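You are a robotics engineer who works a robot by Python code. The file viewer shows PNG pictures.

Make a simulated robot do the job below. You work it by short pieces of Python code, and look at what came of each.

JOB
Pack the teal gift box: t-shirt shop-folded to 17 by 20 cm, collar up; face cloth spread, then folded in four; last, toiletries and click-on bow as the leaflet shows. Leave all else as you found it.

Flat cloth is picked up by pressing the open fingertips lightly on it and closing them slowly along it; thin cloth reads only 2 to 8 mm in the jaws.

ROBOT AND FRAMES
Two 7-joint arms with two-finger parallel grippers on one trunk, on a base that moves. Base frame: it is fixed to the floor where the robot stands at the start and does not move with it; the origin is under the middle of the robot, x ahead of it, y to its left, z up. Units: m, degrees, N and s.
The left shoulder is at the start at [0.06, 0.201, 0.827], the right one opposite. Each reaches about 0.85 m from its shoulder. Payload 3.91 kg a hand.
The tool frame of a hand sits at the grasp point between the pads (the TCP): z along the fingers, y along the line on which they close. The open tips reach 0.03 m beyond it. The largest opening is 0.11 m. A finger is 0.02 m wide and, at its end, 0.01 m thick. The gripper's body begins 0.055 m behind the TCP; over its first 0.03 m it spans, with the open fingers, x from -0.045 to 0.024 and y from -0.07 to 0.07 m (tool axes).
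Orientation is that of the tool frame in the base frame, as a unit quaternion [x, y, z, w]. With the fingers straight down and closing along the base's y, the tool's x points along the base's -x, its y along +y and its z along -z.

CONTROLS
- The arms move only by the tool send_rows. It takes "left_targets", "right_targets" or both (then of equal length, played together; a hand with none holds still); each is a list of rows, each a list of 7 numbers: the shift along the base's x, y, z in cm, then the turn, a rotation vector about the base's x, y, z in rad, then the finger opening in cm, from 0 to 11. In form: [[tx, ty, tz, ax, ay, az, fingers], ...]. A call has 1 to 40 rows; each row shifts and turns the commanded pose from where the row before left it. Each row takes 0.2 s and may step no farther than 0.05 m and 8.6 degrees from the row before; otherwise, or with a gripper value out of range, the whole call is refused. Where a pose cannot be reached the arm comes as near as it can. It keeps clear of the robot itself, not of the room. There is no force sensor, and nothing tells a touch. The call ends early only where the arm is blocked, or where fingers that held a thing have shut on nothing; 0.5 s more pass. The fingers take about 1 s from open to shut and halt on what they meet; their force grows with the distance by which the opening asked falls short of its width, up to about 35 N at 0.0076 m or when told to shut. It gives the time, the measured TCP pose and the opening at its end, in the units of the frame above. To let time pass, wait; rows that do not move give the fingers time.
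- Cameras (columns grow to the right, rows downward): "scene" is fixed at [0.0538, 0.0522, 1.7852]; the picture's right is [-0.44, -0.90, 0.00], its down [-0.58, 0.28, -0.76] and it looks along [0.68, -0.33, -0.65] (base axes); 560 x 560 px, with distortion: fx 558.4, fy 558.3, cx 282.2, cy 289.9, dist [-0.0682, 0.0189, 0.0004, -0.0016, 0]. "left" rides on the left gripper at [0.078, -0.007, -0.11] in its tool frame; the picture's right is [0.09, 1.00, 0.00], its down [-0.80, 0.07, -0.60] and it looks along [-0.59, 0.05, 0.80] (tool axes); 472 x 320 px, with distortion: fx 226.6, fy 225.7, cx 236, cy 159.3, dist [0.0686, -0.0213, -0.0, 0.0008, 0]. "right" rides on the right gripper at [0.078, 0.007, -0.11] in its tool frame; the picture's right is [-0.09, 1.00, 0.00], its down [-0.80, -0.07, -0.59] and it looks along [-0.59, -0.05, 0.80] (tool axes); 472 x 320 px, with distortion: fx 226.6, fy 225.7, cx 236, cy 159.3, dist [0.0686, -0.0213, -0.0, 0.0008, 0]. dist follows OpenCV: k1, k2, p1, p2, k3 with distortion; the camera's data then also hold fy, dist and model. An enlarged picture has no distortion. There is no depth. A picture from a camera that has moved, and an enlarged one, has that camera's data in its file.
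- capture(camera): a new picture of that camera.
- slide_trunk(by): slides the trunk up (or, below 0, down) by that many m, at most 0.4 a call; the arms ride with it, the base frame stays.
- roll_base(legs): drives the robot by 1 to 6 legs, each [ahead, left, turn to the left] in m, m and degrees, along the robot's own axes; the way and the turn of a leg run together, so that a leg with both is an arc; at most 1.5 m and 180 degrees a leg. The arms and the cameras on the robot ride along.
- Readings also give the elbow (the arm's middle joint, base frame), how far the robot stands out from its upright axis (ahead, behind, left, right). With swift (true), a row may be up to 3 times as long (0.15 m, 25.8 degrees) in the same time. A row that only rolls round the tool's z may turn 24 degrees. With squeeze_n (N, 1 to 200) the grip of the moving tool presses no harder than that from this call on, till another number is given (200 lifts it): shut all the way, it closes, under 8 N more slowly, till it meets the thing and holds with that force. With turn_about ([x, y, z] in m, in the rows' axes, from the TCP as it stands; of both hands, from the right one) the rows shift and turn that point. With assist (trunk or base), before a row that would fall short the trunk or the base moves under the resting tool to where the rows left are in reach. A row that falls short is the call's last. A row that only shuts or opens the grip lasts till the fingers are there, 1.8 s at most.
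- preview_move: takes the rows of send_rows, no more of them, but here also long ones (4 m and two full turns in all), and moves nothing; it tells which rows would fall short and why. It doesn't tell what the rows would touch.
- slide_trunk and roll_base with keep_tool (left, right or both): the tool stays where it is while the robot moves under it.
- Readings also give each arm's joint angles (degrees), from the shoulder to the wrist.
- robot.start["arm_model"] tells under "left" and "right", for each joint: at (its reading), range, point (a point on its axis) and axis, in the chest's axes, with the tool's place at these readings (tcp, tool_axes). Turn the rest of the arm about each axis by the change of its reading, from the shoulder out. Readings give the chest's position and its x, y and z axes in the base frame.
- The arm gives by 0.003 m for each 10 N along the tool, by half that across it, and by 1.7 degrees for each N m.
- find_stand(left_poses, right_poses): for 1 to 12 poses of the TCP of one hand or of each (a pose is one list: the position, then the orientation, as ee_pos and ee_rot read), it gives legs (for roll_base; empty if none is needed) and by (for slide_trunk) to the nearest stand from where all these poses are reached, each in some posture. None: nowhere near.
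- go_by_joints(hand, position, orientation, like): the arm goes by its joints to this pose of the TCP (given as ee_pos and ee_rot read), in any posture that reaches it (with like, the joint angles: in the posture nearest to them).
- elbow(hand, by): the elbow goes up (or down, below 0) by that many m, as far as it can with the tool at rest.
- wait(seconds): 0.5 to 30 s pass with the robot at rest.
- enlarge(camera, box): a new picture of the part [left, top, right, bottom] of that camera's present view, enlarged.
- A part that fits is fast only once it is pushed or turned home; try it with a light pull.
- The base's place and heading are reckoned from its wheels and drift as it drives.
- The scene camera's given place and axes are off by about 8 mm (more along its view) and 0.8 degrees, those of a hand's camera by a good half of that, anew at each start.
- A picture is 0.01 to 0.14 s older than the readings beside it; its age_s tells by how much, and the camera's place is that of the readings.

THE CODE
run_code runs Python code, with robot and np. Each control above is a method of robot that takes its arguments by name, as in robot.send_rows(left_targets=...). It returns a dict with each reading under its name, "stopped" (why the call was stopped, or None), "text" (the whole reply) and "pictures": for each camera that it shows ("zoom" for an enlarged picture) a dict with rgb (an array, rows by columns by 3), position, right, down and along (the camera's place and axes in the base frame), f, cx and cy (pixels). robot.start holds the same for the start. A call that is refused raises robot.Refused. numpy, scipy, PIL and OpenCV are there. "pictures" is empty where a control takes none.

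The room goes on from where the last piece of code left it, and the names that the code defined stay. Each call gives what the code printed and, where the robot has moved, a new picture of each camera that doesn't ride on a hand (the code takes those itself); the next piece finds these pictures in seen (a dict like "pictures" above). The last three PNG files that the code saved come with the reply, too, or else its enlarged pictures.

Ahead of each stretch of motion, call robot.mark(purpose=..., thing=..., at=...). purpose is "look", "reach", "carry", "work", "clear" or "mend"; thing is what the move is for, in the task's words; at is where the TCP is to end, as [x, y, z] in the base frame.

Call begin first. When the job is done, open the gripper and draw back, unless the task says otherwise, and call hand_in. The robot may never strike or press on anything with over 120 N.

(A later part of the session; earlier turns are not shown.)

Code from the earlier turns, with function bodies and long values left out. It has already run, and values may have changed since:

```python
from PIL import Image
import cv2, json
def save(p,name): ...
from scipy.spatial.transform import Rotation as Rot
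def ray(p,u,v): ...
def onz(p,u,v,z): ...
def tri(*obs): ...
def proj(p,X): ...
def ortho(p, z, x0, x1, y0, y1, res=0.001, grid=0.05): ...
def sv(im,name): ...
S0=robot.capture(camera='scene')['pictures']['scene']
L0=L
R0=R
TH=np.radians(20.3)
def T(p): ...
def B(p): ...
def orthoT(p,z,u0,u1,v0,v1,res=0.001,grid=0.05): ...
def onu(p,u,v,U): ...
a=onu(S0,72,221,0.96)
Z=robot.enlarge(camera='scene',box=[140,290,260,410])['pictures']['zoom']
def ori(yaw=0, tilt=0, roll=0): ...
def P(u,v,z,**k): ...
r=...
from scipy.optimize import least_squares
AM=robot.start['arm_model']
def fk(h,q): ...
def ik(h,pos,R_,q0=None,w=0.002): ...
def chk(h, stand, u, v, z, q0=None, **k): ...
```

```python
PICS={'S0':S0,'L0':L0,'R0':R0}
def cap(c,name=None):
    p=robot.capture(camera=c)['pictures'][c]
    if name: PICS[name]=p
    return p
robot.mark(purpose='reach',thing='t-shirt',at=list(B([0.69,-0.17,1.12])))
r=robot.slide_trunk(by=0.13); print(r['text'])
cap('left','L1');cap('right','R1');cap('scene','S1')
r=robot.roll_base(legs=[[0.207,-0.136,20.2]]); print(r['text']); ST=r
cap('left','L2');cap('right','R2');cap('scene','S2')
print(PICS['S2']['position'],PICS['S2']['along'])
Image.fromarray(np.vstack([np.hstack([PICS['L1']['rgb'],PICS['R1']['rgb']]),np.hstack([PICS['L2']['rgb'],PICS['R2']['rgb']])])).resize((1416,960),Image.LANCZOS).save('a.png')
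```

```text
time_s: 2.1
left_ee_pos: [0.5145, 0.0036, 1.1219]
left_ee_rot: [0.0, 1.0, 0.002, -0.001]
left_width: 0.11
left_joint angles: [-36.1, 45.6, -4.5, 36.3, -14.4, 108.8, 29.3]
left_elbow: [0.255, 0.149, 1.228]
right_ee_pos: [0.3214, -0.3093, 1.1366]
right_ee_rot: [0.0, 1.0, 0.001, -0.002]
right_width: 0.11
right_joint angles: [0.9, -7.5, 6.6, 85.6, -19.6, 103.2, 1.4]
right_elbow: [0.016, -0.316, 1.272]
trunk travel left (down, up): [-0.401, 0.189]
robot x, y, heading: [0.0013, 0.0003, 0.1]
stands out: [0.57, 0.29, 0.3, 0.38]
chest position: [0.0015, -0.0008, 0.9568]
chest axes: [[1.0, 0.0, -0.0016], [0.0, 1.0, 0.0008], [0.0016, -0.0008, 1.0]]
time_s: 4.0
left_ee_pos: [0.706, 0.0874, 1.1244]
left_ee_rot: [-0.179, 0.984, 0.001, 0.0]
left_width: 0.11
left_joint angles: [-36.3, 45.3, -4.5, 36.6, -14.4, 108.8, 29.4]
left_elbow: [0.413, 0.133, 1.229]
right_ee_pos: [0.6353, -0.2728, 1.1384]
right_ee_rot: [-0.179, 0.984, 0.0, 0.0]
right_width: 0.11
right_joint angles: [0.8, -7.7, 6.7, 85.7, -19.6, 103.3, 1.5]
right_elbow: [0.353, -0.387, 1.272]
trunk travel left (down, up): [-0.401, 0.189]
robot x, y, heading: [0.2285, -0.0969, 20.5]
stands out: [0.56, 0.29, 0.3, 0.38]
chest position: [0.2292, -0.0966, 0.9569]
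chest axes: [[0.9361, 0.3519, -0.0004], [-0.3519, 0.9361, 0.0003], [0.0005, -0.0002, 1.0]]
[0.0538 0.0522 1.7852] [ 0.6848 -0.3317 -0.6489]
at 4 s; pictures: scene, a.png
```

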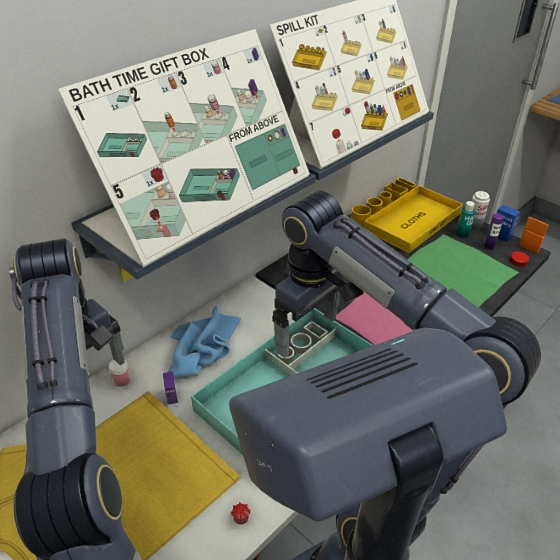

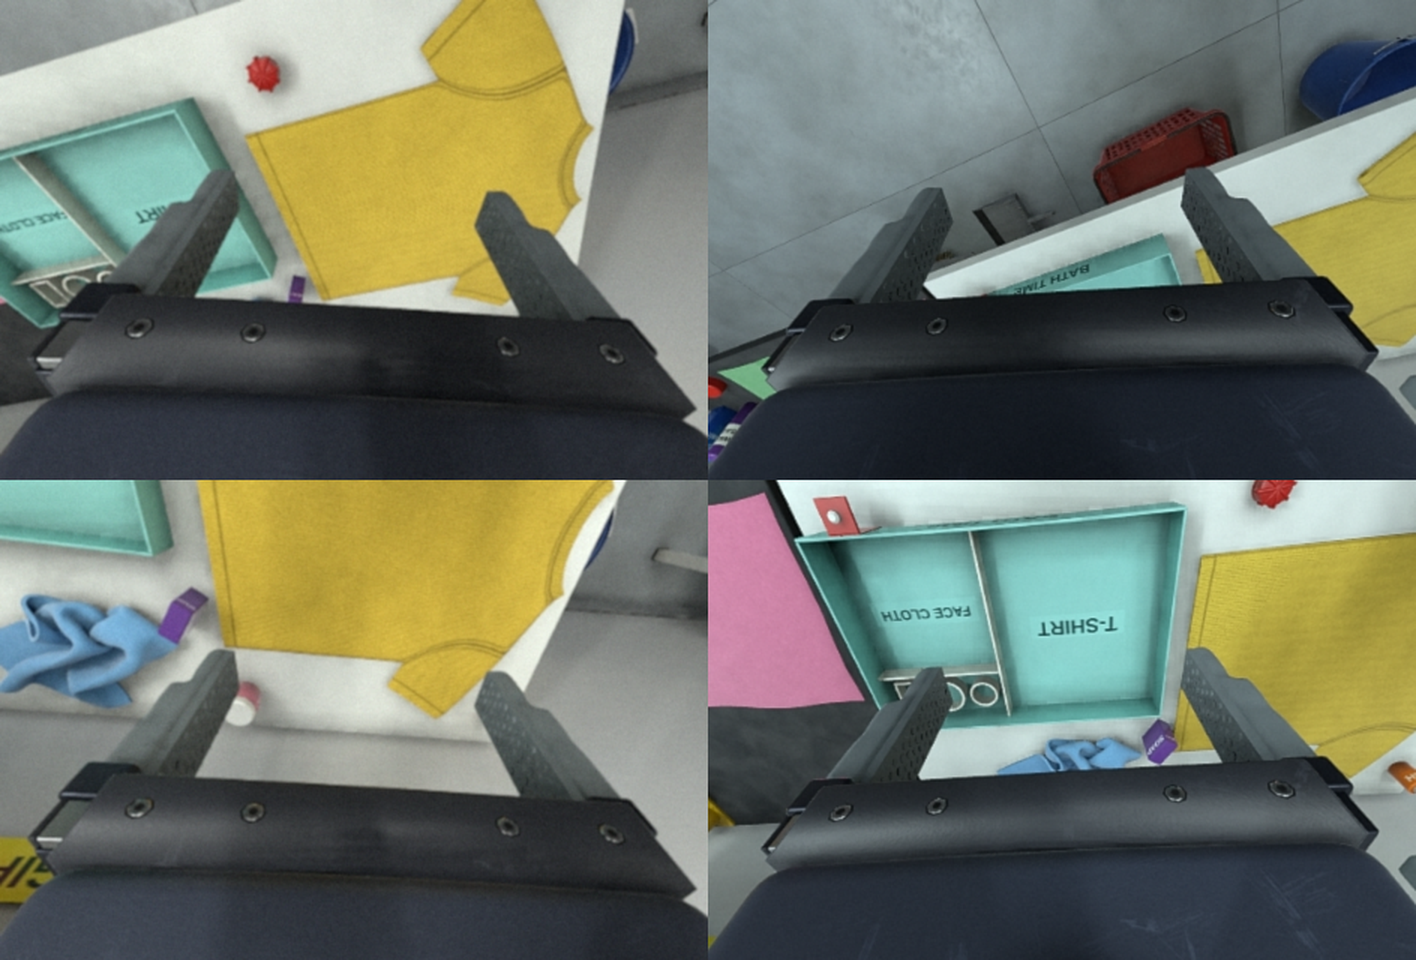

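```python
def crop(p,box,s=4,tick=10,pts=None):
    im=np.asarray(p['rgb']).astype(np.uint8);l,t,r_,b=box
    M=np.array([[s,0,-(l)*s],[0,s,-(t)*s]],float)   # pixel u -> (u-l)*s
    o=cv2.warpAffine(im,M,(int((r_-l)*s),int((b-t)*s)),flags=cv2.INTER_CUBIC)
    if pts is not None:
        for u,v in pts: cv2.drawMarker(o,(int(round((u-l)*s)),int(round((v-t)*s))),(255,0,255),cv2.MARKER_CROSS,9,1)
    return o
sv(crop(PICS['L1'],(0,0,420,230),3),'a.png')
sv(crop(PICS['L2'],(0,0,420,230),3),'b.png')
sv(crop(PICS['R2'],(40,0,472,230),3),'c.png')
```

```text
at 4 s; pictures: a.png, b.png, c.png
```

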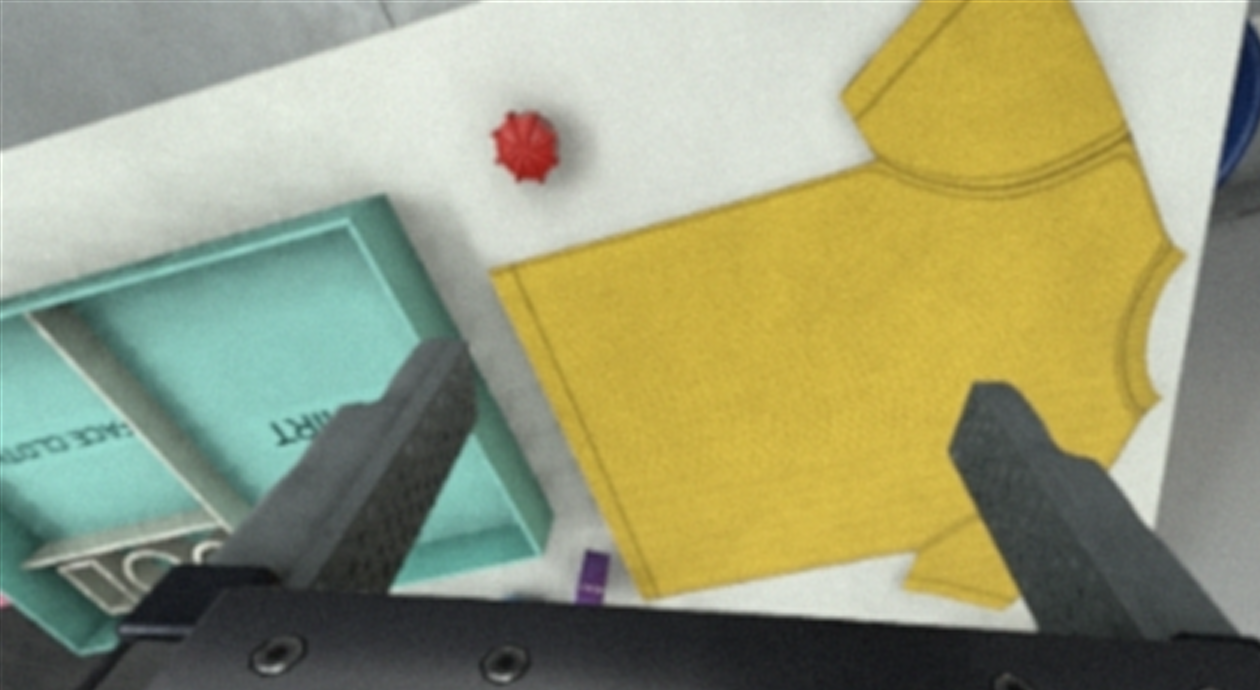

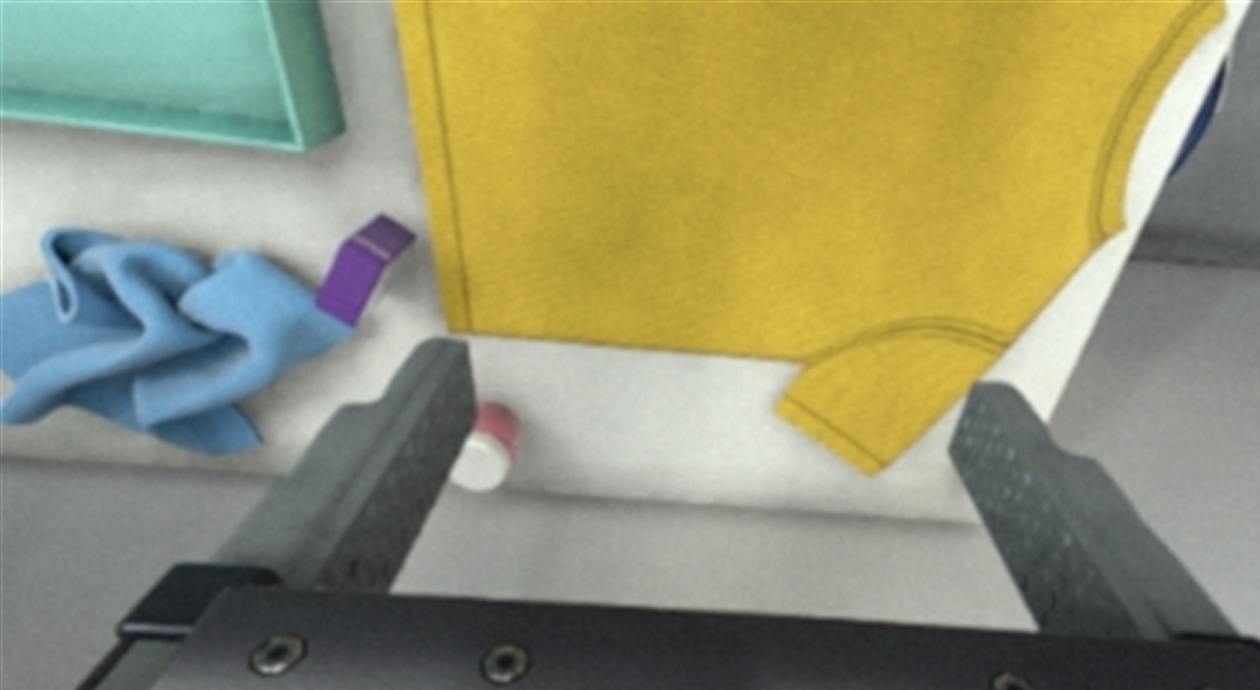

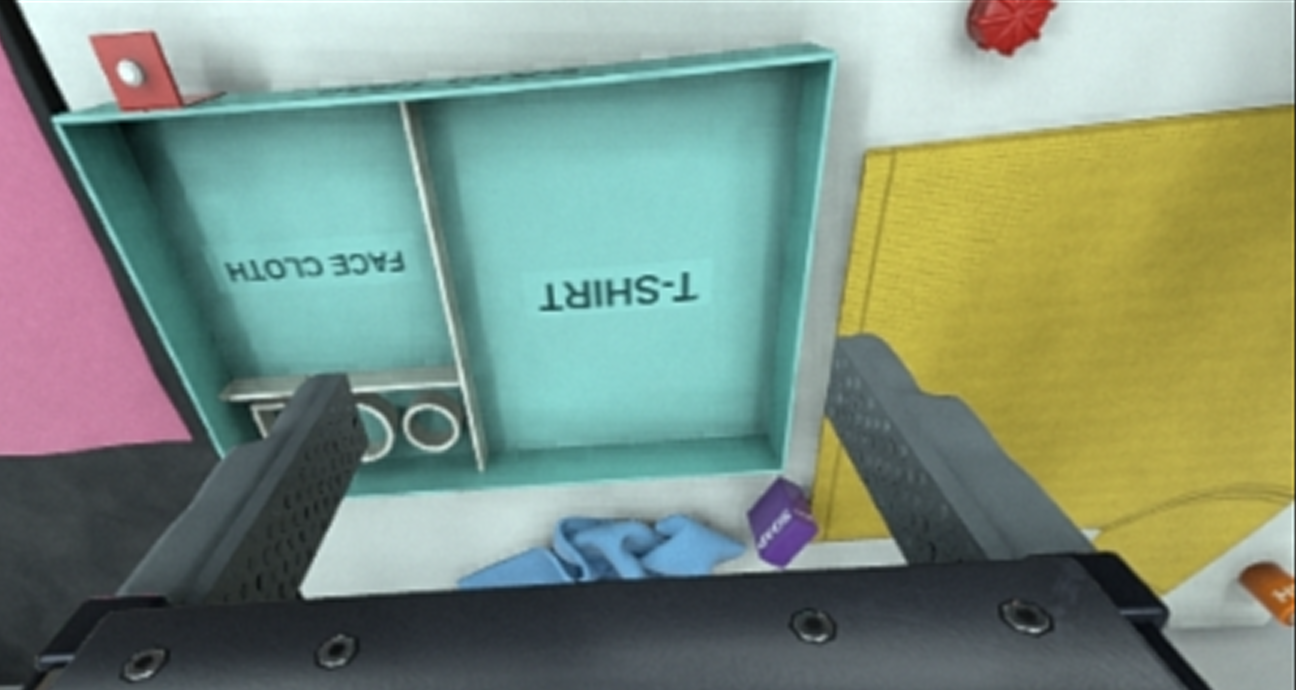

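```python
sv(crop(PICS['L0'],(40,0,472,230),3),'a.png')
sv(crop(PICS['S0'],(0,290,420,560),3),'b.png')
sv(crop(PICS['S2'],(0,290,420,560),3),'c.png')
```

```text
at 4 s; pictures: a.png, b.png, c.png
```

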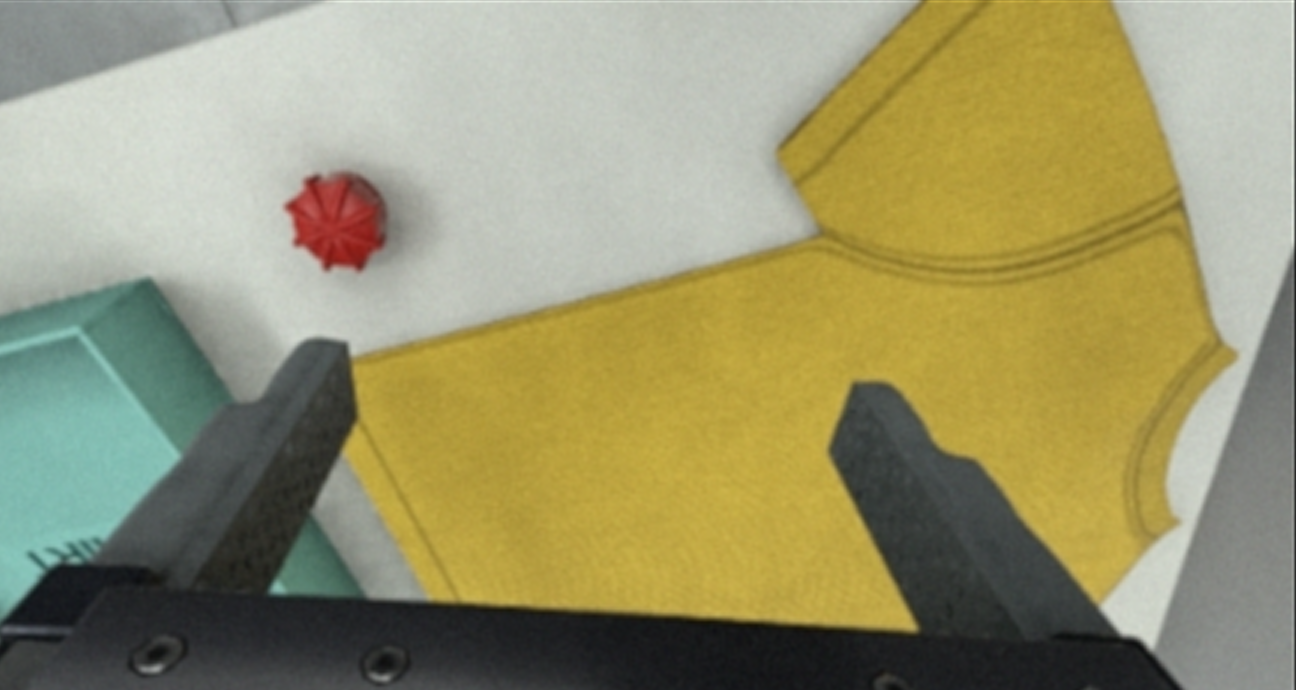

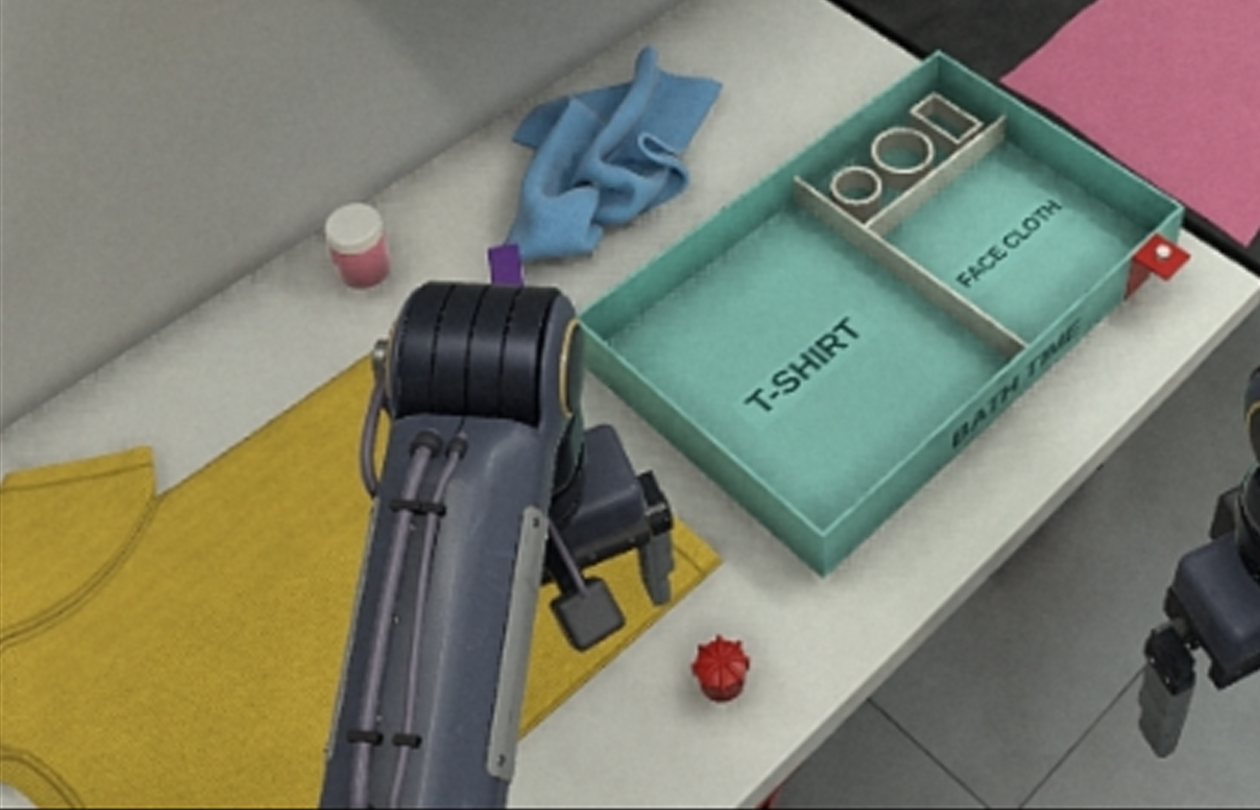

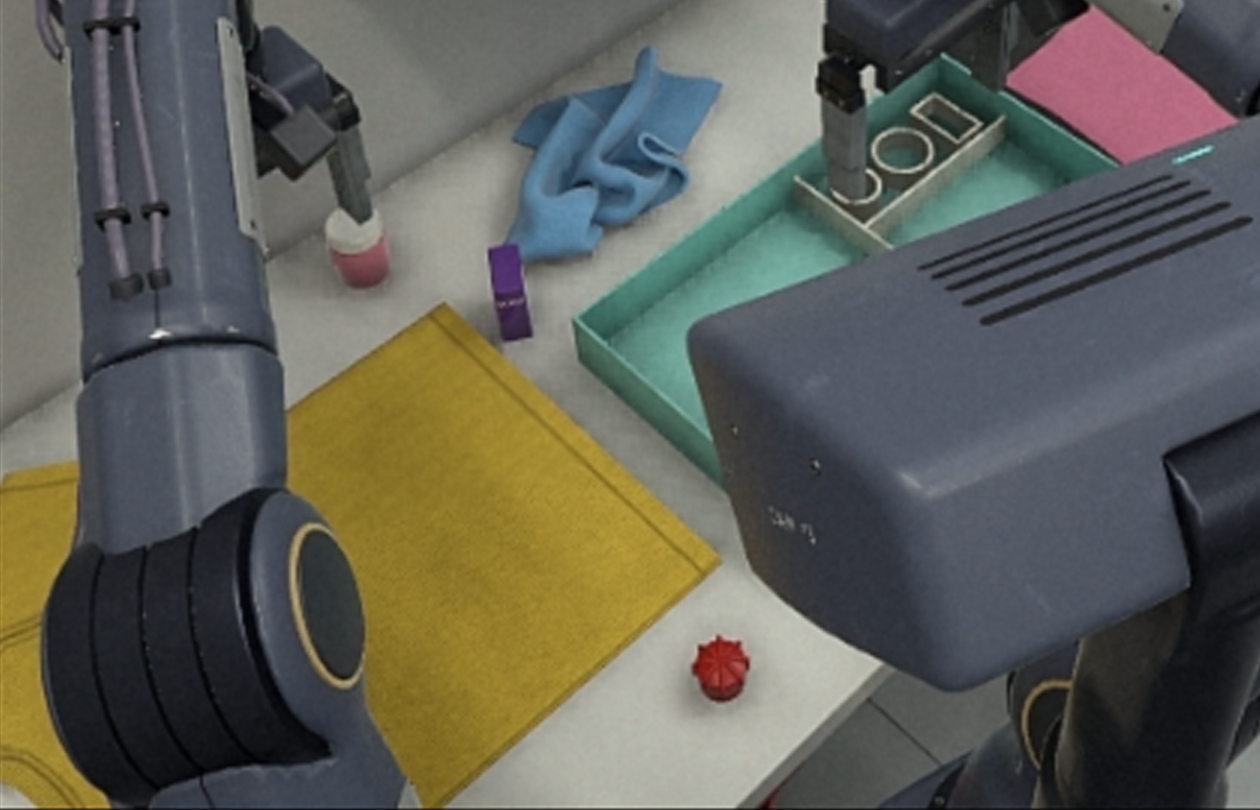

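```python
OBS=[]
def add(pic,off,s,**k):
    for n,(u,v) in k.items(): OBS.append((pic,n,off[0]+u/s,off[1]+v/s))
add('L1',(0,0),3,A=(490,271),Bc=(648,600),C=(876,160),D=(841,97),F=(1187,255),G=(1161,401),H=(916,551),I=(904,587),J=(1004,608),K=(349,222),Kb=(385,195),Lk=(540,555),Lb=(552,517),N=(82,654),bow=(524,147))
add('L2',(0,0),3,Bc=(449,333),F=(1226,14),G=(1126,228),H=(806,361),I=(775,410),J=(874,476),Lk=(302,150),Lb=(345,129))
add('R2',(40,0),3,A=(866,151),K=(835,54),Lk=(782,471),M=(54,119),peg=(129,72),bow=(1009,14),df=(402,103),db=(482,470),r1=(431,428))
add('L0',(40,0),3,C=(820,235),D=(777,152),F=(1238,354),G=(1180,523),K=(76,329),Kb=(150,278),bow=(334,223))
add('S0',(0,290),3,A=(721,561),Bc=(444,302),H=(157,497),I=(151,447),J=(5,474),K=(824,534),Kb=(823,577),Lk=(573,320),Lb=(578,360),M=(1184,208),N=(938,51),peg=(1163,250),bow=(720,662),df=(1026,346),db=(796,177),r1=(856,185))
STAND={'L0':0,'L1':0,'R0':0,'R1':0,'L2':1,'R2':1}
# nominal mounts from a picture + reading
def mount(p,pos,quat):
    Rt=Rot.from_quat(quat).as_matrix(); C=np.stack([p['right'],p['down'],p['along']],1)
    return Rt.T@(p['position']-np.array(pos)),Rt.T@C
MN={'L':mount(PICS['L2'],ST['left_ee_pos'],ST['left_ee_rot']),'R':mount(PICS['R2'],ST['right_ee_pos'],ST['right_ee_rot'])}
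print(MN)
FING={'L':[((1,-1),468/3,343/3),((-1,-1),476/3,412/3),((1,1),973/3,383/3),((-1,1),948/3,452/3)],
      'R':[((1,-1),40+346/3,375/3),((-1,-1),40+368/3,445/3),((1,1),40+836/3,337/3),((-1,1),40+825/3,406/3)]}
def fixcam(p,d):
    q=dict(p);C=np.stack([p['right'],p['down'],p['along']],1)
    U,_,Vt=np.linalg.svd(C);C=U@Vt
    q['position']=np.array(p['position'])+C@d[:3];C=C@Rot.from_rotvec(d[3:]).as_matrix()
    q['right'],q['down'],q['along']=C.T;return q
def movecam(p,e,c=np.array([0.5,0,0])):
    q=dict(p);Rz=Rot.from_euler('z',e[2]).as_matrix()
    q['position']=Rz@(p['position']-c)+c+np.array([e[0],e[1],0])
    for k in('right','down','along'):q[k]=Rz@p[k]
    return q
FLAT=set('A Bc C D E F G H I J'.split());TAB={'Kb','Lb'};RIM={'K','Lk','M','N'}
def bundle(ref=1,verbose=True):
    global CAL,PT,ODO,ZT
    names=sorted({o[1] for o in OBS});stands=sorted(set(STAND.values())-{ref})
    X0=[]
    for n in names:
        ob=[(PICS[o[0]],o[2],o[3]) for o in OBS if o[1]==n]
        X0.append(tri(*ob)[0] if len(ob)>1 and n not in FLAT else onz(*ob[0],0.82))
    x0=np.r_[np.zeros(18),0.82,0.875,0.009,np.zeros(3*len(stands)),np.ravel(X0)];k0=21+3*len(stands)
    def cams(x):
        cal={'L':x[:6],'R':x[6:12],'S':x[12:18]};odo={s:x[21+3*i:24+3*i] for i,s in enumerate(stands)};odo[ref]=np.zeros(3)
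        return cal,odo
    def res(x,det=False):
        cal,odo=cams(x);Xs=dict(zip(names,x[k0:].reshape(-1,3)));r=[];cc={}
        for o in OBS:
            if o[0] not in cc:
                c=fixcam(PICS[o[0]],cal[o[0][0]]); cc[o[0]]=movecam(c,odo[STAND[o[0]]]) if o[0] in STAND else c
            e=proj(cc[o[0]],Xs[o[1]])[0]-o[2:4]; r+=list(e/0.4)
            if det and np.linalg.norm(e)>0.8: print('  big',o[:2],np.round(e,2))
        for h in 'LR':
            p=dict(PICS[h+'2']);p['position']=MN[h][0];p['right'],p['down'],p['along']=MN[h][1].T;c=fixcam(p,cal[h])
            for (sx,sy),u,v in FING[h]:
                e=proj(c,[sx*x[20],sy*0.055,0.03])[0]-[u,v]; r+=list(e/1.0)
                if det: print('  fing',h,np.round(e,2))
        for h in 'LR': r+=list(cal[h][:3]/0.003)+list(cal[h][3:]/np.radians(0.35))
        r+=list(cal['S'][:3]/[0.006,0.006,0.012])+list(cal['S'][3:]/np.radians(0.6))
        for s in stands: r+=list(odo[s]/[0.006,0.006,0.01])
        for n in names:
            if n in FLAT:r.append((Xs[n][2]-x[18]-0.002)/0.0005)
            if n in TAB:r.append((Xs[n][2]-x[18])/0.0005)
            if n in RIM:r.append((Xs[n][2]-x[19])/0.0005)
        return np.array(r)
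    s=least_squares(res,x0,loss='soft_l1',x_scale=0.01);x=s.x
    CAL,ODO=cams(x);PT=dict(zip(names,x[k0:].reshape(-1,3)));ZT=x[18]
    cov=np.linalg.inv(s.jac.T@s.jac)
    if verbose:
        res(x,True);print('zt %.4f +-%.4f rim %.4f hw %.4f cost %.1f'%(x[18],cov[18,18]**.5,x[19],x[20],s.cost))
        for h in CAL:print(h,np.round(CAL[h][:3]*1000,1),np.round(np.degrees(CAL[h][3:]),2))
        print(ODO)
        for n in names:print(n,T(PT[n]))
bundle()
```

```text
{'L': (array([ 0.07826916, -0.00685953, -0.10984173]), array([[ 0.08826194, -0.80063121, -0.59265543],
       [ 0.99609528,  0.07170842,  0.05139742],
       [ 0.00122815, -0.59487357,  0.80391483]])), 'R': (array([ 0.07733317,  0.00687463, -0.1105    ]), array([[-8.81309582e-02, -8.00893010e-01, -5.92263374e-01],
       [ 9.96074653e-01, -7.04624480e-02, -5.27555324e-02],
       [ 6.00000000e-04, -5.94600000e-01,  8.04000000e-01]]))}
  big ('L1', 'Bc') [-1.12  0.61]
  big ('L1', 'Lb') [ 0.25 -1.19]
  big ('S0', 'K') [-0.81  0.05]
  big ('S0', 'Lk') [ 0.37 -1.11]
  big ('S0', 'Lb') [ 1.11 -0.04]
  big ('S0', 'df') [1.9  0.01]
  fing L [-0.22 -0.03]
  fing L [0.51 0.96]
  fing L [-0.19 -0.37]
  fing L [-0.07 -1.07]
  fing R [-0.03 -0.06]
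  fing R [-0.05 -1.49]
  fing R [-0.08  0.39]
  fing R [0.07 0.93]
zt 0.8168 +-0.0016 rim 0.8659 hw 0.0090 cost 34.8
L [-2.7 -2.7  4.8] [-0.2   0.01  0.16]
R [-0.5 -0.4  0.2] [ 0.28  0.13 -0.31]
S [-0.7  2.8 -4.3] [-0.38 -0.18 -0.46]
{0: array([0.00174112, 0.00140826, 0.00927083]), 1: array([0., 0., 0.])}
A [ 0.5184 -0.3202  0.8187]
Bc [ 0.818  -0.3199  0.8187]
C [ 0.5165 -0.0892  0.8188]
D [ 0.4816 -0.1032  0.8188]
F [0.6175 0.0797 0.8188]
G [0.7179 0.0791 0.8188]
H [ 0.8173 -0.0882  0.8187]
I [ 0.8562 -0.1034  0.8189]
J [ 0.9062 -0.0223  0.8188]
K [ 0.4652 -0.3587  0.8661]
Kb [ 0.4651 -0.3582  0.8167]
Lb [ 0.7066 -0.3587  0.8169]
Lk [ 0.7066 -0.3587  0.8657]
M [ 0.4654 -0.7364  0.8658]
N [ 0.7088 -0.7364  0.8658]
bow [ 0.4598 -0.2677  0.8344]
db [ 0.7031 -0.5695  0.8483]
df [ 0.4702 -0.5687  0.8533]
peg [ 0.4479 -0.6857  0.8747]
r1 [ 0.6697 -0.6009  0.8404]
at 4 s; pictures: none, as the robot has not moved
```

```python
def C_(name):
    p=PICS[name];c=fixcam(p,CAL[name[0]])
    return movecam(c,ODO[STAND[name]]) if name in STAND and STAND[name] in ODO else c
def capc(c,name=None):
    p=cap(c,name); return fixcam(p,CAL[c[0].upper()])
def zoom(c,box):
    return fixcam(robot.enlarge(camera=c,box=list(map(int,box)))['pictures']['zoom'],CAL[c[0].upper()])
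for a,b in [((343,240),(494,294)),((388,263),(488,249)),((355,326),(488,249)),((316,303),(518,245)),((343,240),(524,290)),((388,263),(494,294))]:
    X,e=tri((C_('L2'),a[0]/3,a[1]/3),(C_('S0'),b[0]/3,290+b[1]/3));print('soap',T(X),e)
X,e=tri((C_('L2'),481/3,464/3),(C_('S0'),354/3,290+226/3));print('jar top',T(X),e)
print('bottle base',T(onz(C_('R2'),40+1262/3,580/3,ZT)))
print(T([0.2285,-0.0969]))
st=(0.1807,-0.1702,0.957,0.2)
qL=ST['left_joint angles'];qR=ST['right_joint angles']
qL=chk('left',st,0.465,-0.03,0.847,qL,yaw=-90);qR=chk('right',st,0.538,-0.303,0.847,qR,yaw=90)
for tl in (-25,-35):
    chk('left',st,0.69,-0.03,0.86,qL,yaw=-90,tilt=tl);chk('right',st,0.625,-0.303,0.86,qR,yaw=90,tilt=tl)
chk('left',st,0.87,-0.03,0.847,qL,yaw=-90);chk('right',st,0.80,-0.303,0.847,qR,yaw=90)
chk('left',st,0.64,-0.03,0.86,qL,yaw=-90,tilt=35);chk('right',st,0.71,-0.303,0.86,qR,yaw=90,tilt=35)
```

```text
soap [ 0.7271 -0.3181  0.9167] [0.0064, 0.0064]
soap [ 0.7262 -0.3051  0.9516] [0.0114, 0.0114]
soap [ 0.7922 -0.3505  0.8738] [0.0002, 0.0002]
soap [ 0.7818 -0.3689  0.8716] [0.0003, 0.0003]
soap [ 0.7459 -0.3468  0.8715] [0.0004, 0.0004]
soap [ 0.7546 -0.3268  0.875 ] [0.0011, 0.0011]
jar top [ 0.8919 -0.2992  0.8589] [0.0011, 0.0011]
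bottle base [0.8875 0.0596 0.8168]
[ 0.1807 -0.1702]
left (0.465, -0.03, 0.847) {'yaw': -90} err 0.0cm 0deg [-19  13   4 134 -28  44 -45] elbow [0.31 0.12 1.27] wrist [ 0.46 -0.03  1.05]
right (0.538, -0.303, 0.847) {'yaw': 90} err 0.0cm 0deg [  2  23  23 121 -37  51 -43] elbow [ 0.37 -0.48  1.25] wrist [ 0.54 -0.3   1.05]
left (0.69, -0.03, 0.86) {'yaw': -90, 'tilt': -25} err 0.0cm 0deg [ -6  53   6  65 -18  92 -70] elbow [0.51 0.08 1.16] wrist [ 0.78 -0.03  1.05]
right (0.625, -0.303, 0.86) {'yaw': 90, 'tilt': -25} err 0.0cm 0deg [  4  45  24  84 -26  86 -58] elbow [ 0.48 -0.47  1.18] wrist [ 0.71 -0.3   1.05]
left (0.69, -0.03, 0.86) {'yaw': -90, 'tilt': -35} err 0.0cm 0deg [ -5  59   7  55 -16 105 -71] elbow [0.53 0.07 1.13] wrist [ 0.81 -0.03  1.03]
right (0.625, -0.303, 0.86) {'yaw': 90, 'tilt': -35} err 0.0cm 0deg [  4  51  23  76 -23  97 -60] elbow [ 0.5  -0.46  1.15] wrist [ 0.74 -0.3   1.03]
left (0.87, -0.03, 0.847) {'yaw': -90} err 0.0cm 0deg [ -7  75   6  19 -25  90 -80] elbow [0.56 0.02 1.05] wrist [ 0.87 -0.03  1.05]
right (0.8, -0.303, 0.847) {'yaw': 90} err 0.0cm 0deg [  0  58  20  57 -38  76 -65] elbow [ 0.53 -0.43  1.13] wrist [ 0.8  -0.3   1.05]
left (0.64, -0.03, 0.86) {'yaw': -90, 'tilt': 35} err 0.0cm 0deg [-17  23  -1 125 -90  25   3] elbow [0.37 0.1  1.26] wrist [ 0.52 -0.03  1.03]
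right (0.71, -0.303, 0.86) {'yaw': 90, 'tilt': 35} err 0.0cm 0deg [ -2  32  15 112 -85  32 -10] elbow [ 0.42 -0.46  1.23] wrist [ 0.59 -0.3   1.03]
at 4 s; pictures: none, as the robot has not moved
```

```python
from scipy.interpolate import PchipInterpolator
from scipy.spatial.transform import Slerp
CMD={}
def sync(r,hands=('left','right')):
    for h in hands: CMD[h]=[np.array(r[h+'_ee_pos'],float),Rot.from_quat(r[h+'_ee_rot']),CMD[h][2] if h in CMD else r[h+'_width']*100]
sync(ST)
def W(u,v,z,w=None,**k): return (B([u,v,z]),ori(**k),w)
def WT(u,v,z,w=None,**k):
    # given by the point between the finger tips
    R_=ori(**k); return (B([u,v,z])-R_.apply([0,0,0.03]),R_,w)
def tip(h,r=None):
    r=r or ST; return T(np.array(r[h+'_ee_pos'])+Rot.from_quat(r[h+'_ee_rot']).apply([0,0,0.03]))
def plan(left=None,right=None,n=None,step=0.04,ang=7.5,smooth=True):
    H={h:[tuple(CMD[h])]+list(w) for h,w in(('left',left),('right',right)) if w}
    for h in H:
        for i in range(1,len(H[h])):
            if H[h][i][2] is None: H[h][i]=(H[h][i][0],H[h][i][1],H[h][i-1][2])
    m=len(next(iter(H.values())))-1
    if n is None:
        n=[max(1,int(np.ceil(max(max(np.linalg.norm(w[i+1][0]-w[i][0])/step,np.degrees((w[i+1][1]*w[i][1].inv()).magnitude())/ang) for w in H.values())))) for i in range(m)]
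    n=list(n)
    while True:
        t=np.r_[0,np.cumsum(n)];ts=np.arange(t[-1]+1);out={};end={};bad=set()
        for h,w in H.items():
            Pn=np.array([x[0] for x in w])@Rot.from_euler('z',TH).as_matrix()
            ps=PchipInterpolator(t,Pn)(ts) if smooth and m>1 else np.stack([np.interp(ts,t,Pn[:,i]) for i in range(3)],1)
            ps=ps@Rot.from_euler('z',TH).as_matrix().T
            rs=Slerp(t,Rot.concatenate([x[1] for x in w]))(ts);ws=np.interp(ts,t,[x[2] for x in w])
            rows=[]
            for i in range(1,len(ts)):
                d=(ps[i]-ps[i-1])*100;a=(rs[i]*rs[i-1].inv()).as_rotvec()
                if np.linalg.norm(d)>4.95 or np.degrees(np.linalg.norm(a))>8.5: bad.add(int(np.searchsorted(t,i)-1))
                rows.append([float(x) for x in(*d,*a,ws[i])])
            out[h+'_targets']=rows;end[h]=[ps[-1],rs[-1],ws[-1]]
        if not bad: return out,end
        for b in bad:n[b]+=1
def status(r):
    s='t=%.1f stopped=%s'%(r['time_s'],r['stopped'])
    for h in('left','right'):
        s+='\n %s tip %s w %.4f err(mm) %s ang %.1f q %s'%(h,tip(h,r),r[h+'_width'],np.round(T(np.array(r[h+'_ee_pos'])-CMD[h][0])*1000,1),np.degrees((Rot.from_quat(r[h+'_ee_rot'])*CMD[h][1].inv()).magnitude()),np.round(r[h+'_joint angles']).astype(int))
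    print(s)
def go(left=None,right=None,n=None,step=0.04,ang=7.5,smooth=True,dry=False,check=True,**kw):
    global ST
    out,end=plan(left,right,n,step,ang,smooth)
    if dry or check:
        pv=robot.preview_move(**out)
        if dry: print(len(next(iter(out.values()))),'rows;',pv['text']);return
        if 'fall short' in pv['text'] and 'would fall short: row' in pv['text']: raise Exception(pv['text'])
    r=robot.send_rows(**out,**kw);ST=r
    CMD.update(end);status(r)
    if r['stopped']: print(r['text'])
    return r
def hands(name='a.png',s=2,tag=None):
    a=cap('left',tag and 'L'+tag);b=cap('right',tag and 'R'+tag)
    if tag: STAND['L'+tag]=STAND['R'+tag]=CUR
    sv(np.vstack([crop(a,(0,0,472,230),s),crop(b,(0,0,472,230),s)]),name)
    return fixcam(a,CAL['L']),fixcam(b,CAL['R'])
CUR=1
lw=[WT(0.50,-0.05,0.96,4.5,yaw=-75),WT(0.465,-0.03,0.865,3.0,yaw=-90)]
rw=[WT(0.53,-0.33,0.97,4.5,yaw=75),WT(0.538,-0.302,0.865,3.0,yaw=90)]
go(lw,rw,dry=True)
robot.mark(purpose='reach',thing='t-shirt',at=list(lw[-1][0]))
go(lw,rw)
Lc,Rc=hands(s=2.7,tag='3')
```

```text
14 rows; every row is in reach
t=8.0 stopped=None
 left tip [ 0.4666 -0.0299  0.8644] w 0.0300 err(mm) [ 1.7  0.  -0.6] ang 0.3 q [-23   6   3 130 -22  56 -50]
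 right tip [ 0.54   -0.3021  0.8648] w 0.0300 err(mm) [ 2.  -0.1 -0.2] ang 0.1 q [ -9  16  14 118 -27  58 -51]
at 8 s; pictures: scene, a.png
```

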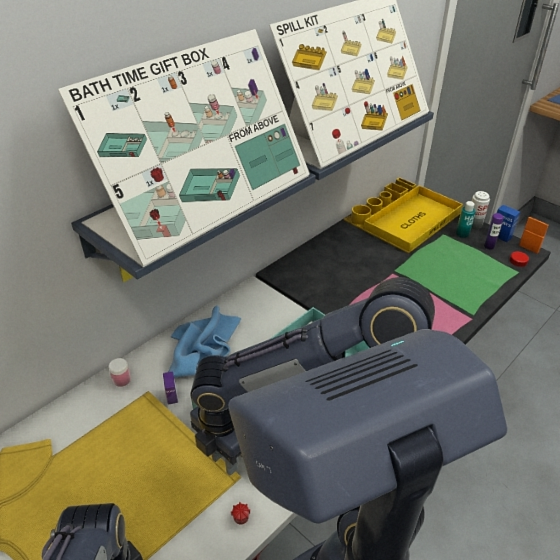

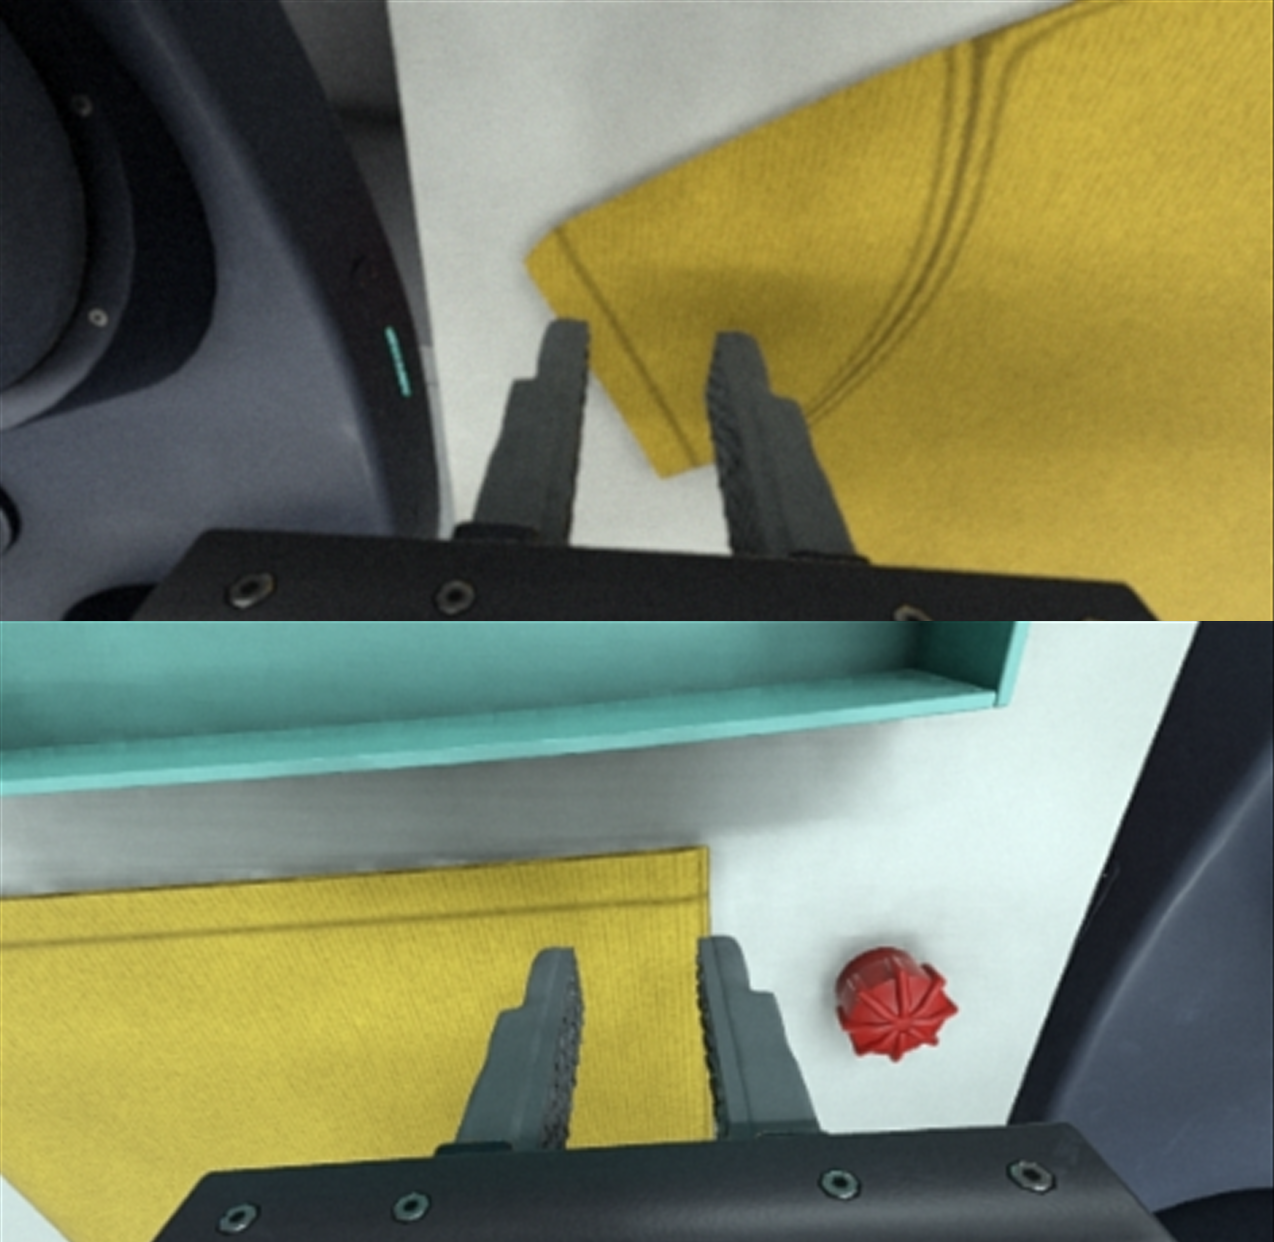

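```python
add('L3',(0,0),2.7,E=(524,262),D=(665,478))
add('R3',(0,-230),2.7,A=(708,847),K=(1008,706),bow=(901,1022))
bundle()
Lc,Rc=C_('L3'),C_('R3')
for z in(0.817,0.79): print(T(onz(Lc,438/2.7,450/2.7,z)),T(onz(Lc,445/2.7,450/2.7,z)))
r=robot.enlarge(camera='left',box=[100,80,220,200]);save(r['pictures']['zoom'],'a.png')
r=robot.enlarge(camera='right',box=[230,60,370,180]);save(r['pictures']['zoom'],'b.png')
```

```text
big ('L1', 'Bc') [-1.11  0.71]
  big ('L1', 'Lk') [0.25 0.76]
  big ('L1', 'Lb') [ 0.24 -1.11]
  big ('R2', 'A') [-0.85 -0.12]
  big ('R2', 'bow') [ 1.7  -0.16]
  big ('S0', 'K') [-0.9   0.14]
  big ('S0', 'Lk') [ 0.28 -1.31]
  big ('S0', 'Lb') [ 1.18 -0.14]
  big ('S0', 'df') [2.13 0.02]
  fing L [0.28 0.17]
  fing L [0.95 1.51]
  fing L [-0.48  0.09]
  fing L [-0.49 -0.33]
  fing R [ 0.02 -0.02]
  fing R [ 0.08 -1.09]
  fing R [-0.5   0.33]
  fing R [-0.46  1.14]
zt 0.8199 +-0.0010 rim 0.8692 hw 0.0092 cost 46.5
L [-3.  -2.7  4.1] [-0.12  0.1   0.07]
R [-1.9 -0.7 -0.4] [ 0.15  0.59 -0.17]
S [-1.   3.2  1.7] [-0.41 -0.25 -0.5 ]
{0: array([0.00326574, 0.00103894, 0.00916638]), 1: array([0., 0., 0.])}
A [ 0.5179 -0.3197  0.8218]
Bc [ 0.8157 -0.3185  0.8218]
C [ 0.5158 -0.0904  0.8219]
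D [ 0.481  -0.1046  0.8223]
E [ 0.4291 -0.0243  0.8219]
F [0.6157 0.0775 0.8218]
G [0.7156 0.077  0.8218]
H [ 0.8147 -0.0886  0.8219]
I [ 0.8533 -0.1037  0.822 ]
J [ 0.9027 -0.0232  0.8219]
K [ 0.4654 -0.3571  0.8693]
Kb [ 0.4654 -0.3571  0.8198]
Lb [ 0.7052 -0.3575  0.8201]
Lk [ 0.7052 -0.3571  0.8691]
M [ 0.4659 -0.7313  0.8691]
N [ 0.7074 -0.7311  0.8691]
bow [ 0.4594 -0.266   0.8415]
db [ 0.702  -0.5663  0.8511]
df [ 0.4704 -0.566   0.8563]
peg [ 0.4484 -0.6813  0.8782]
r1 [ 0.6688 -0.5975  0.8433]
[ 0.3946 -0.1034  0.817 ] [ 0.3972 -0.1031  0.817 ]
[ 0.3854 -0.1257  0.79  ] [ 0.3884 -0.1254  0.79  ]
at 8 s; pictures: a.png, b.png
```

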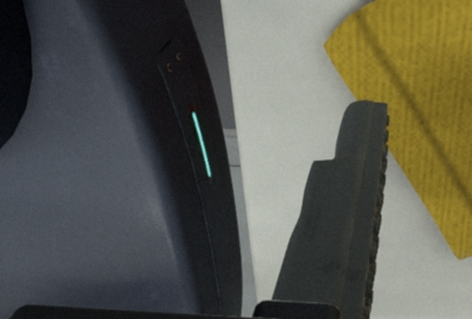

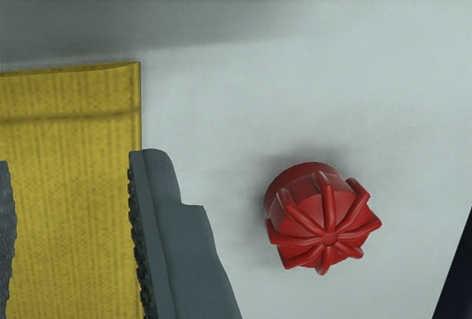

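```python
sync(ST)
for h in CMD: CMD[h][1]=ori(yaw=-90 if h=='left' else 90)
robot.mark(purpose='reach',thing='t-shirt',at=list(W(0.465,-0.032,0.85)[0]))
go([WT(0.465,-0.032,0.83,yaw=-90),WT(0.465,-0.032,0.8195,yaw=-90)],[WT(0.540,-0.301,0.83,yaw=90),WT(0.540,-0.301,0.8195,yaw=90)],n=[2,2])
Lc,Rc=hands(s=2.7,tag='4')
```

```text
t=9.2 stopped=None
 left tip [ 0.4648 -0.0321  0.8222] w 0.0301 err(mm) [-0.1 -0.2  2.7] ang 0.2 q [-22  12   1 134 -27  46 -46]
 right tip [ 0.5394 -0.3008  0.8221] w 0.0300 err(mm) [-0.7  0.2  2.6] ang 0.2 q [ -8  21  12 121 -31  49 -47]
at 9 s; pictures: scene, a.png
```

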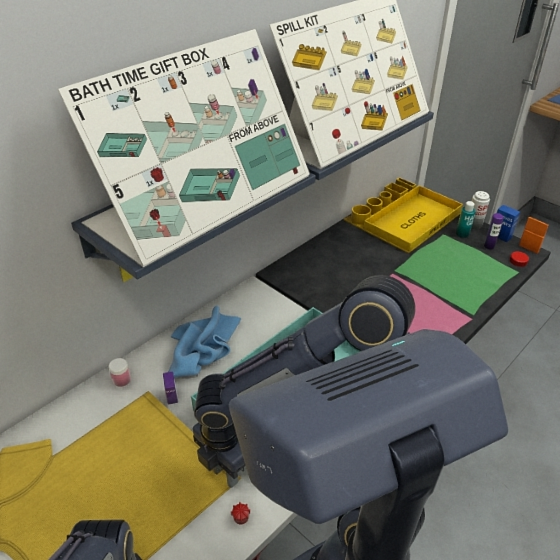

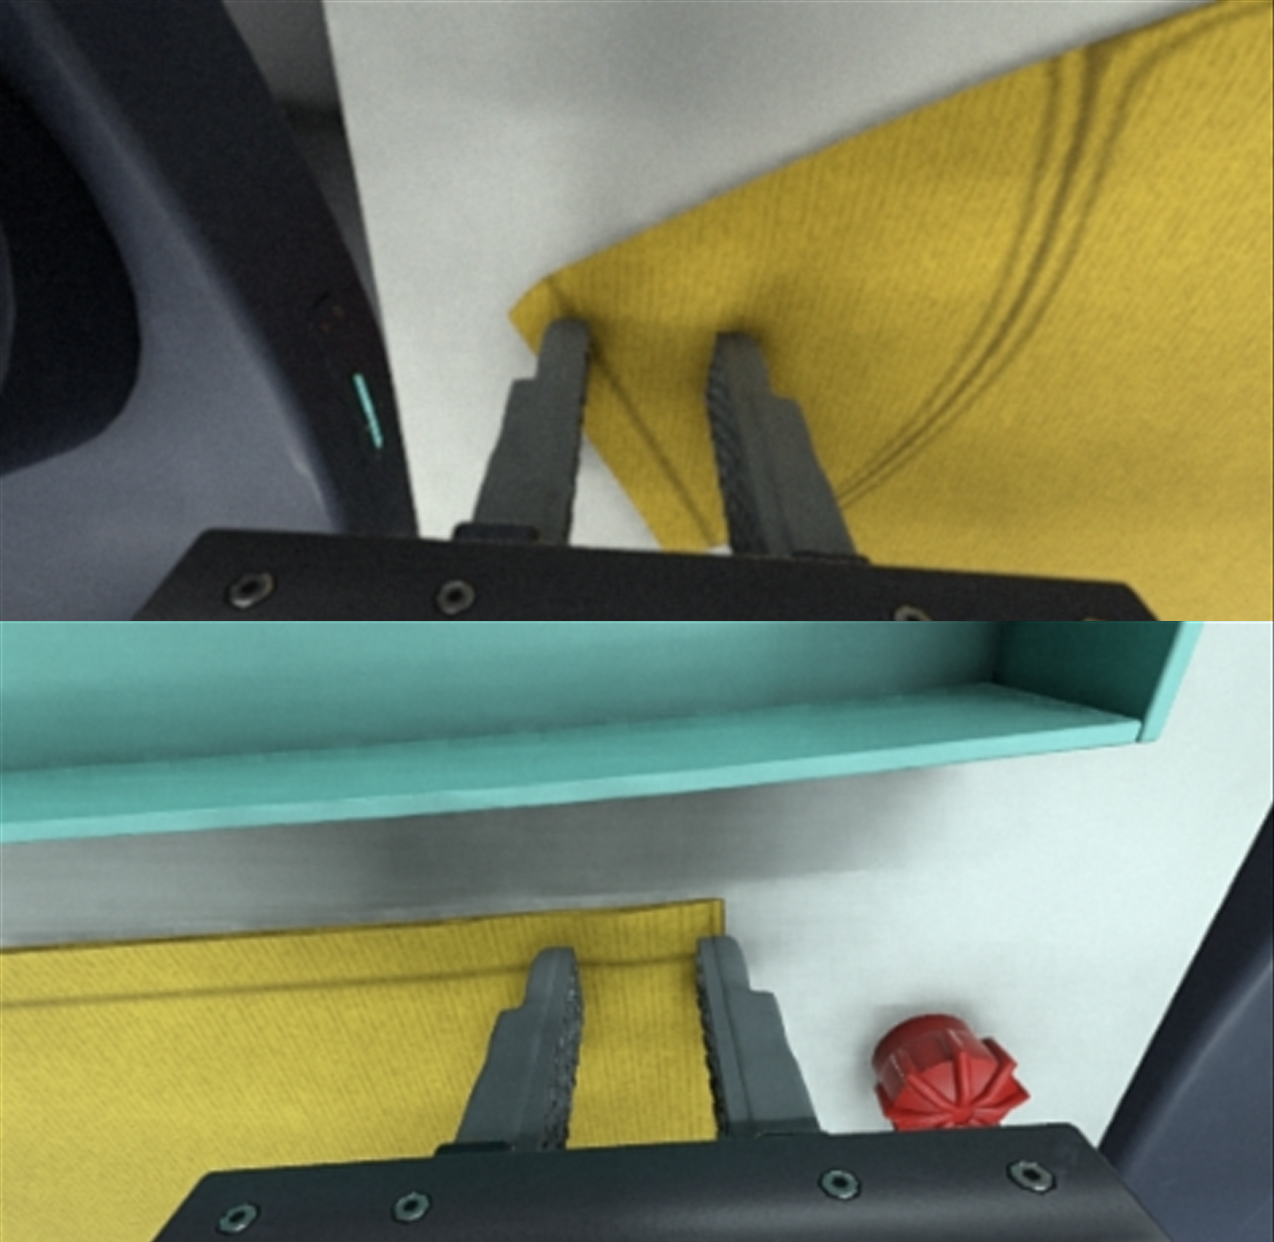

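```python
def rel(h,du=0,dv=0,dz=0,w=None,R_=None):
    return (CMD[h][0]+B([du,dv,dz]),R_ if R_ is not None else CMD[h][1],w)
robot.mark(purpose='work',thing='t-shirt',at=list(rel('left',0.012)[0]))
seq=[(0.0,2.5,0),(0.002,2.0,0),(0.0045,1.5,0),(0.007,1.0,0.0005),(0.0095,0.5,0.0005),(0.012,0,0.0005),(0.013,0,0.0005),(0.013,0,0.0005)]
go([rel('left',d,0,z,w) for d,w,z in seq],[rel('right',d,0,z,w) for d,w,z in seq],n=[1]*len(seq),smooth=False)
Lc,Rc=hands(s=2.7)
```

```text
t=11.5 stopped=None
 left tip [ 0.4769 -0.0321  0.8223] w 0.0048 err(mm) [-1.1 -0.3  2.3] ang 0.4 q [-21  13   1 132 -27  46 -47]
 right tip [ 0.5515 -0.3008  0.8224] w 0.0046 err(mm) [-1.4  0.4  2.4] ang 0.5 q [ -8  23  12 118 -31  51 -48]
at 12 s; pictures: scene, a.png
```

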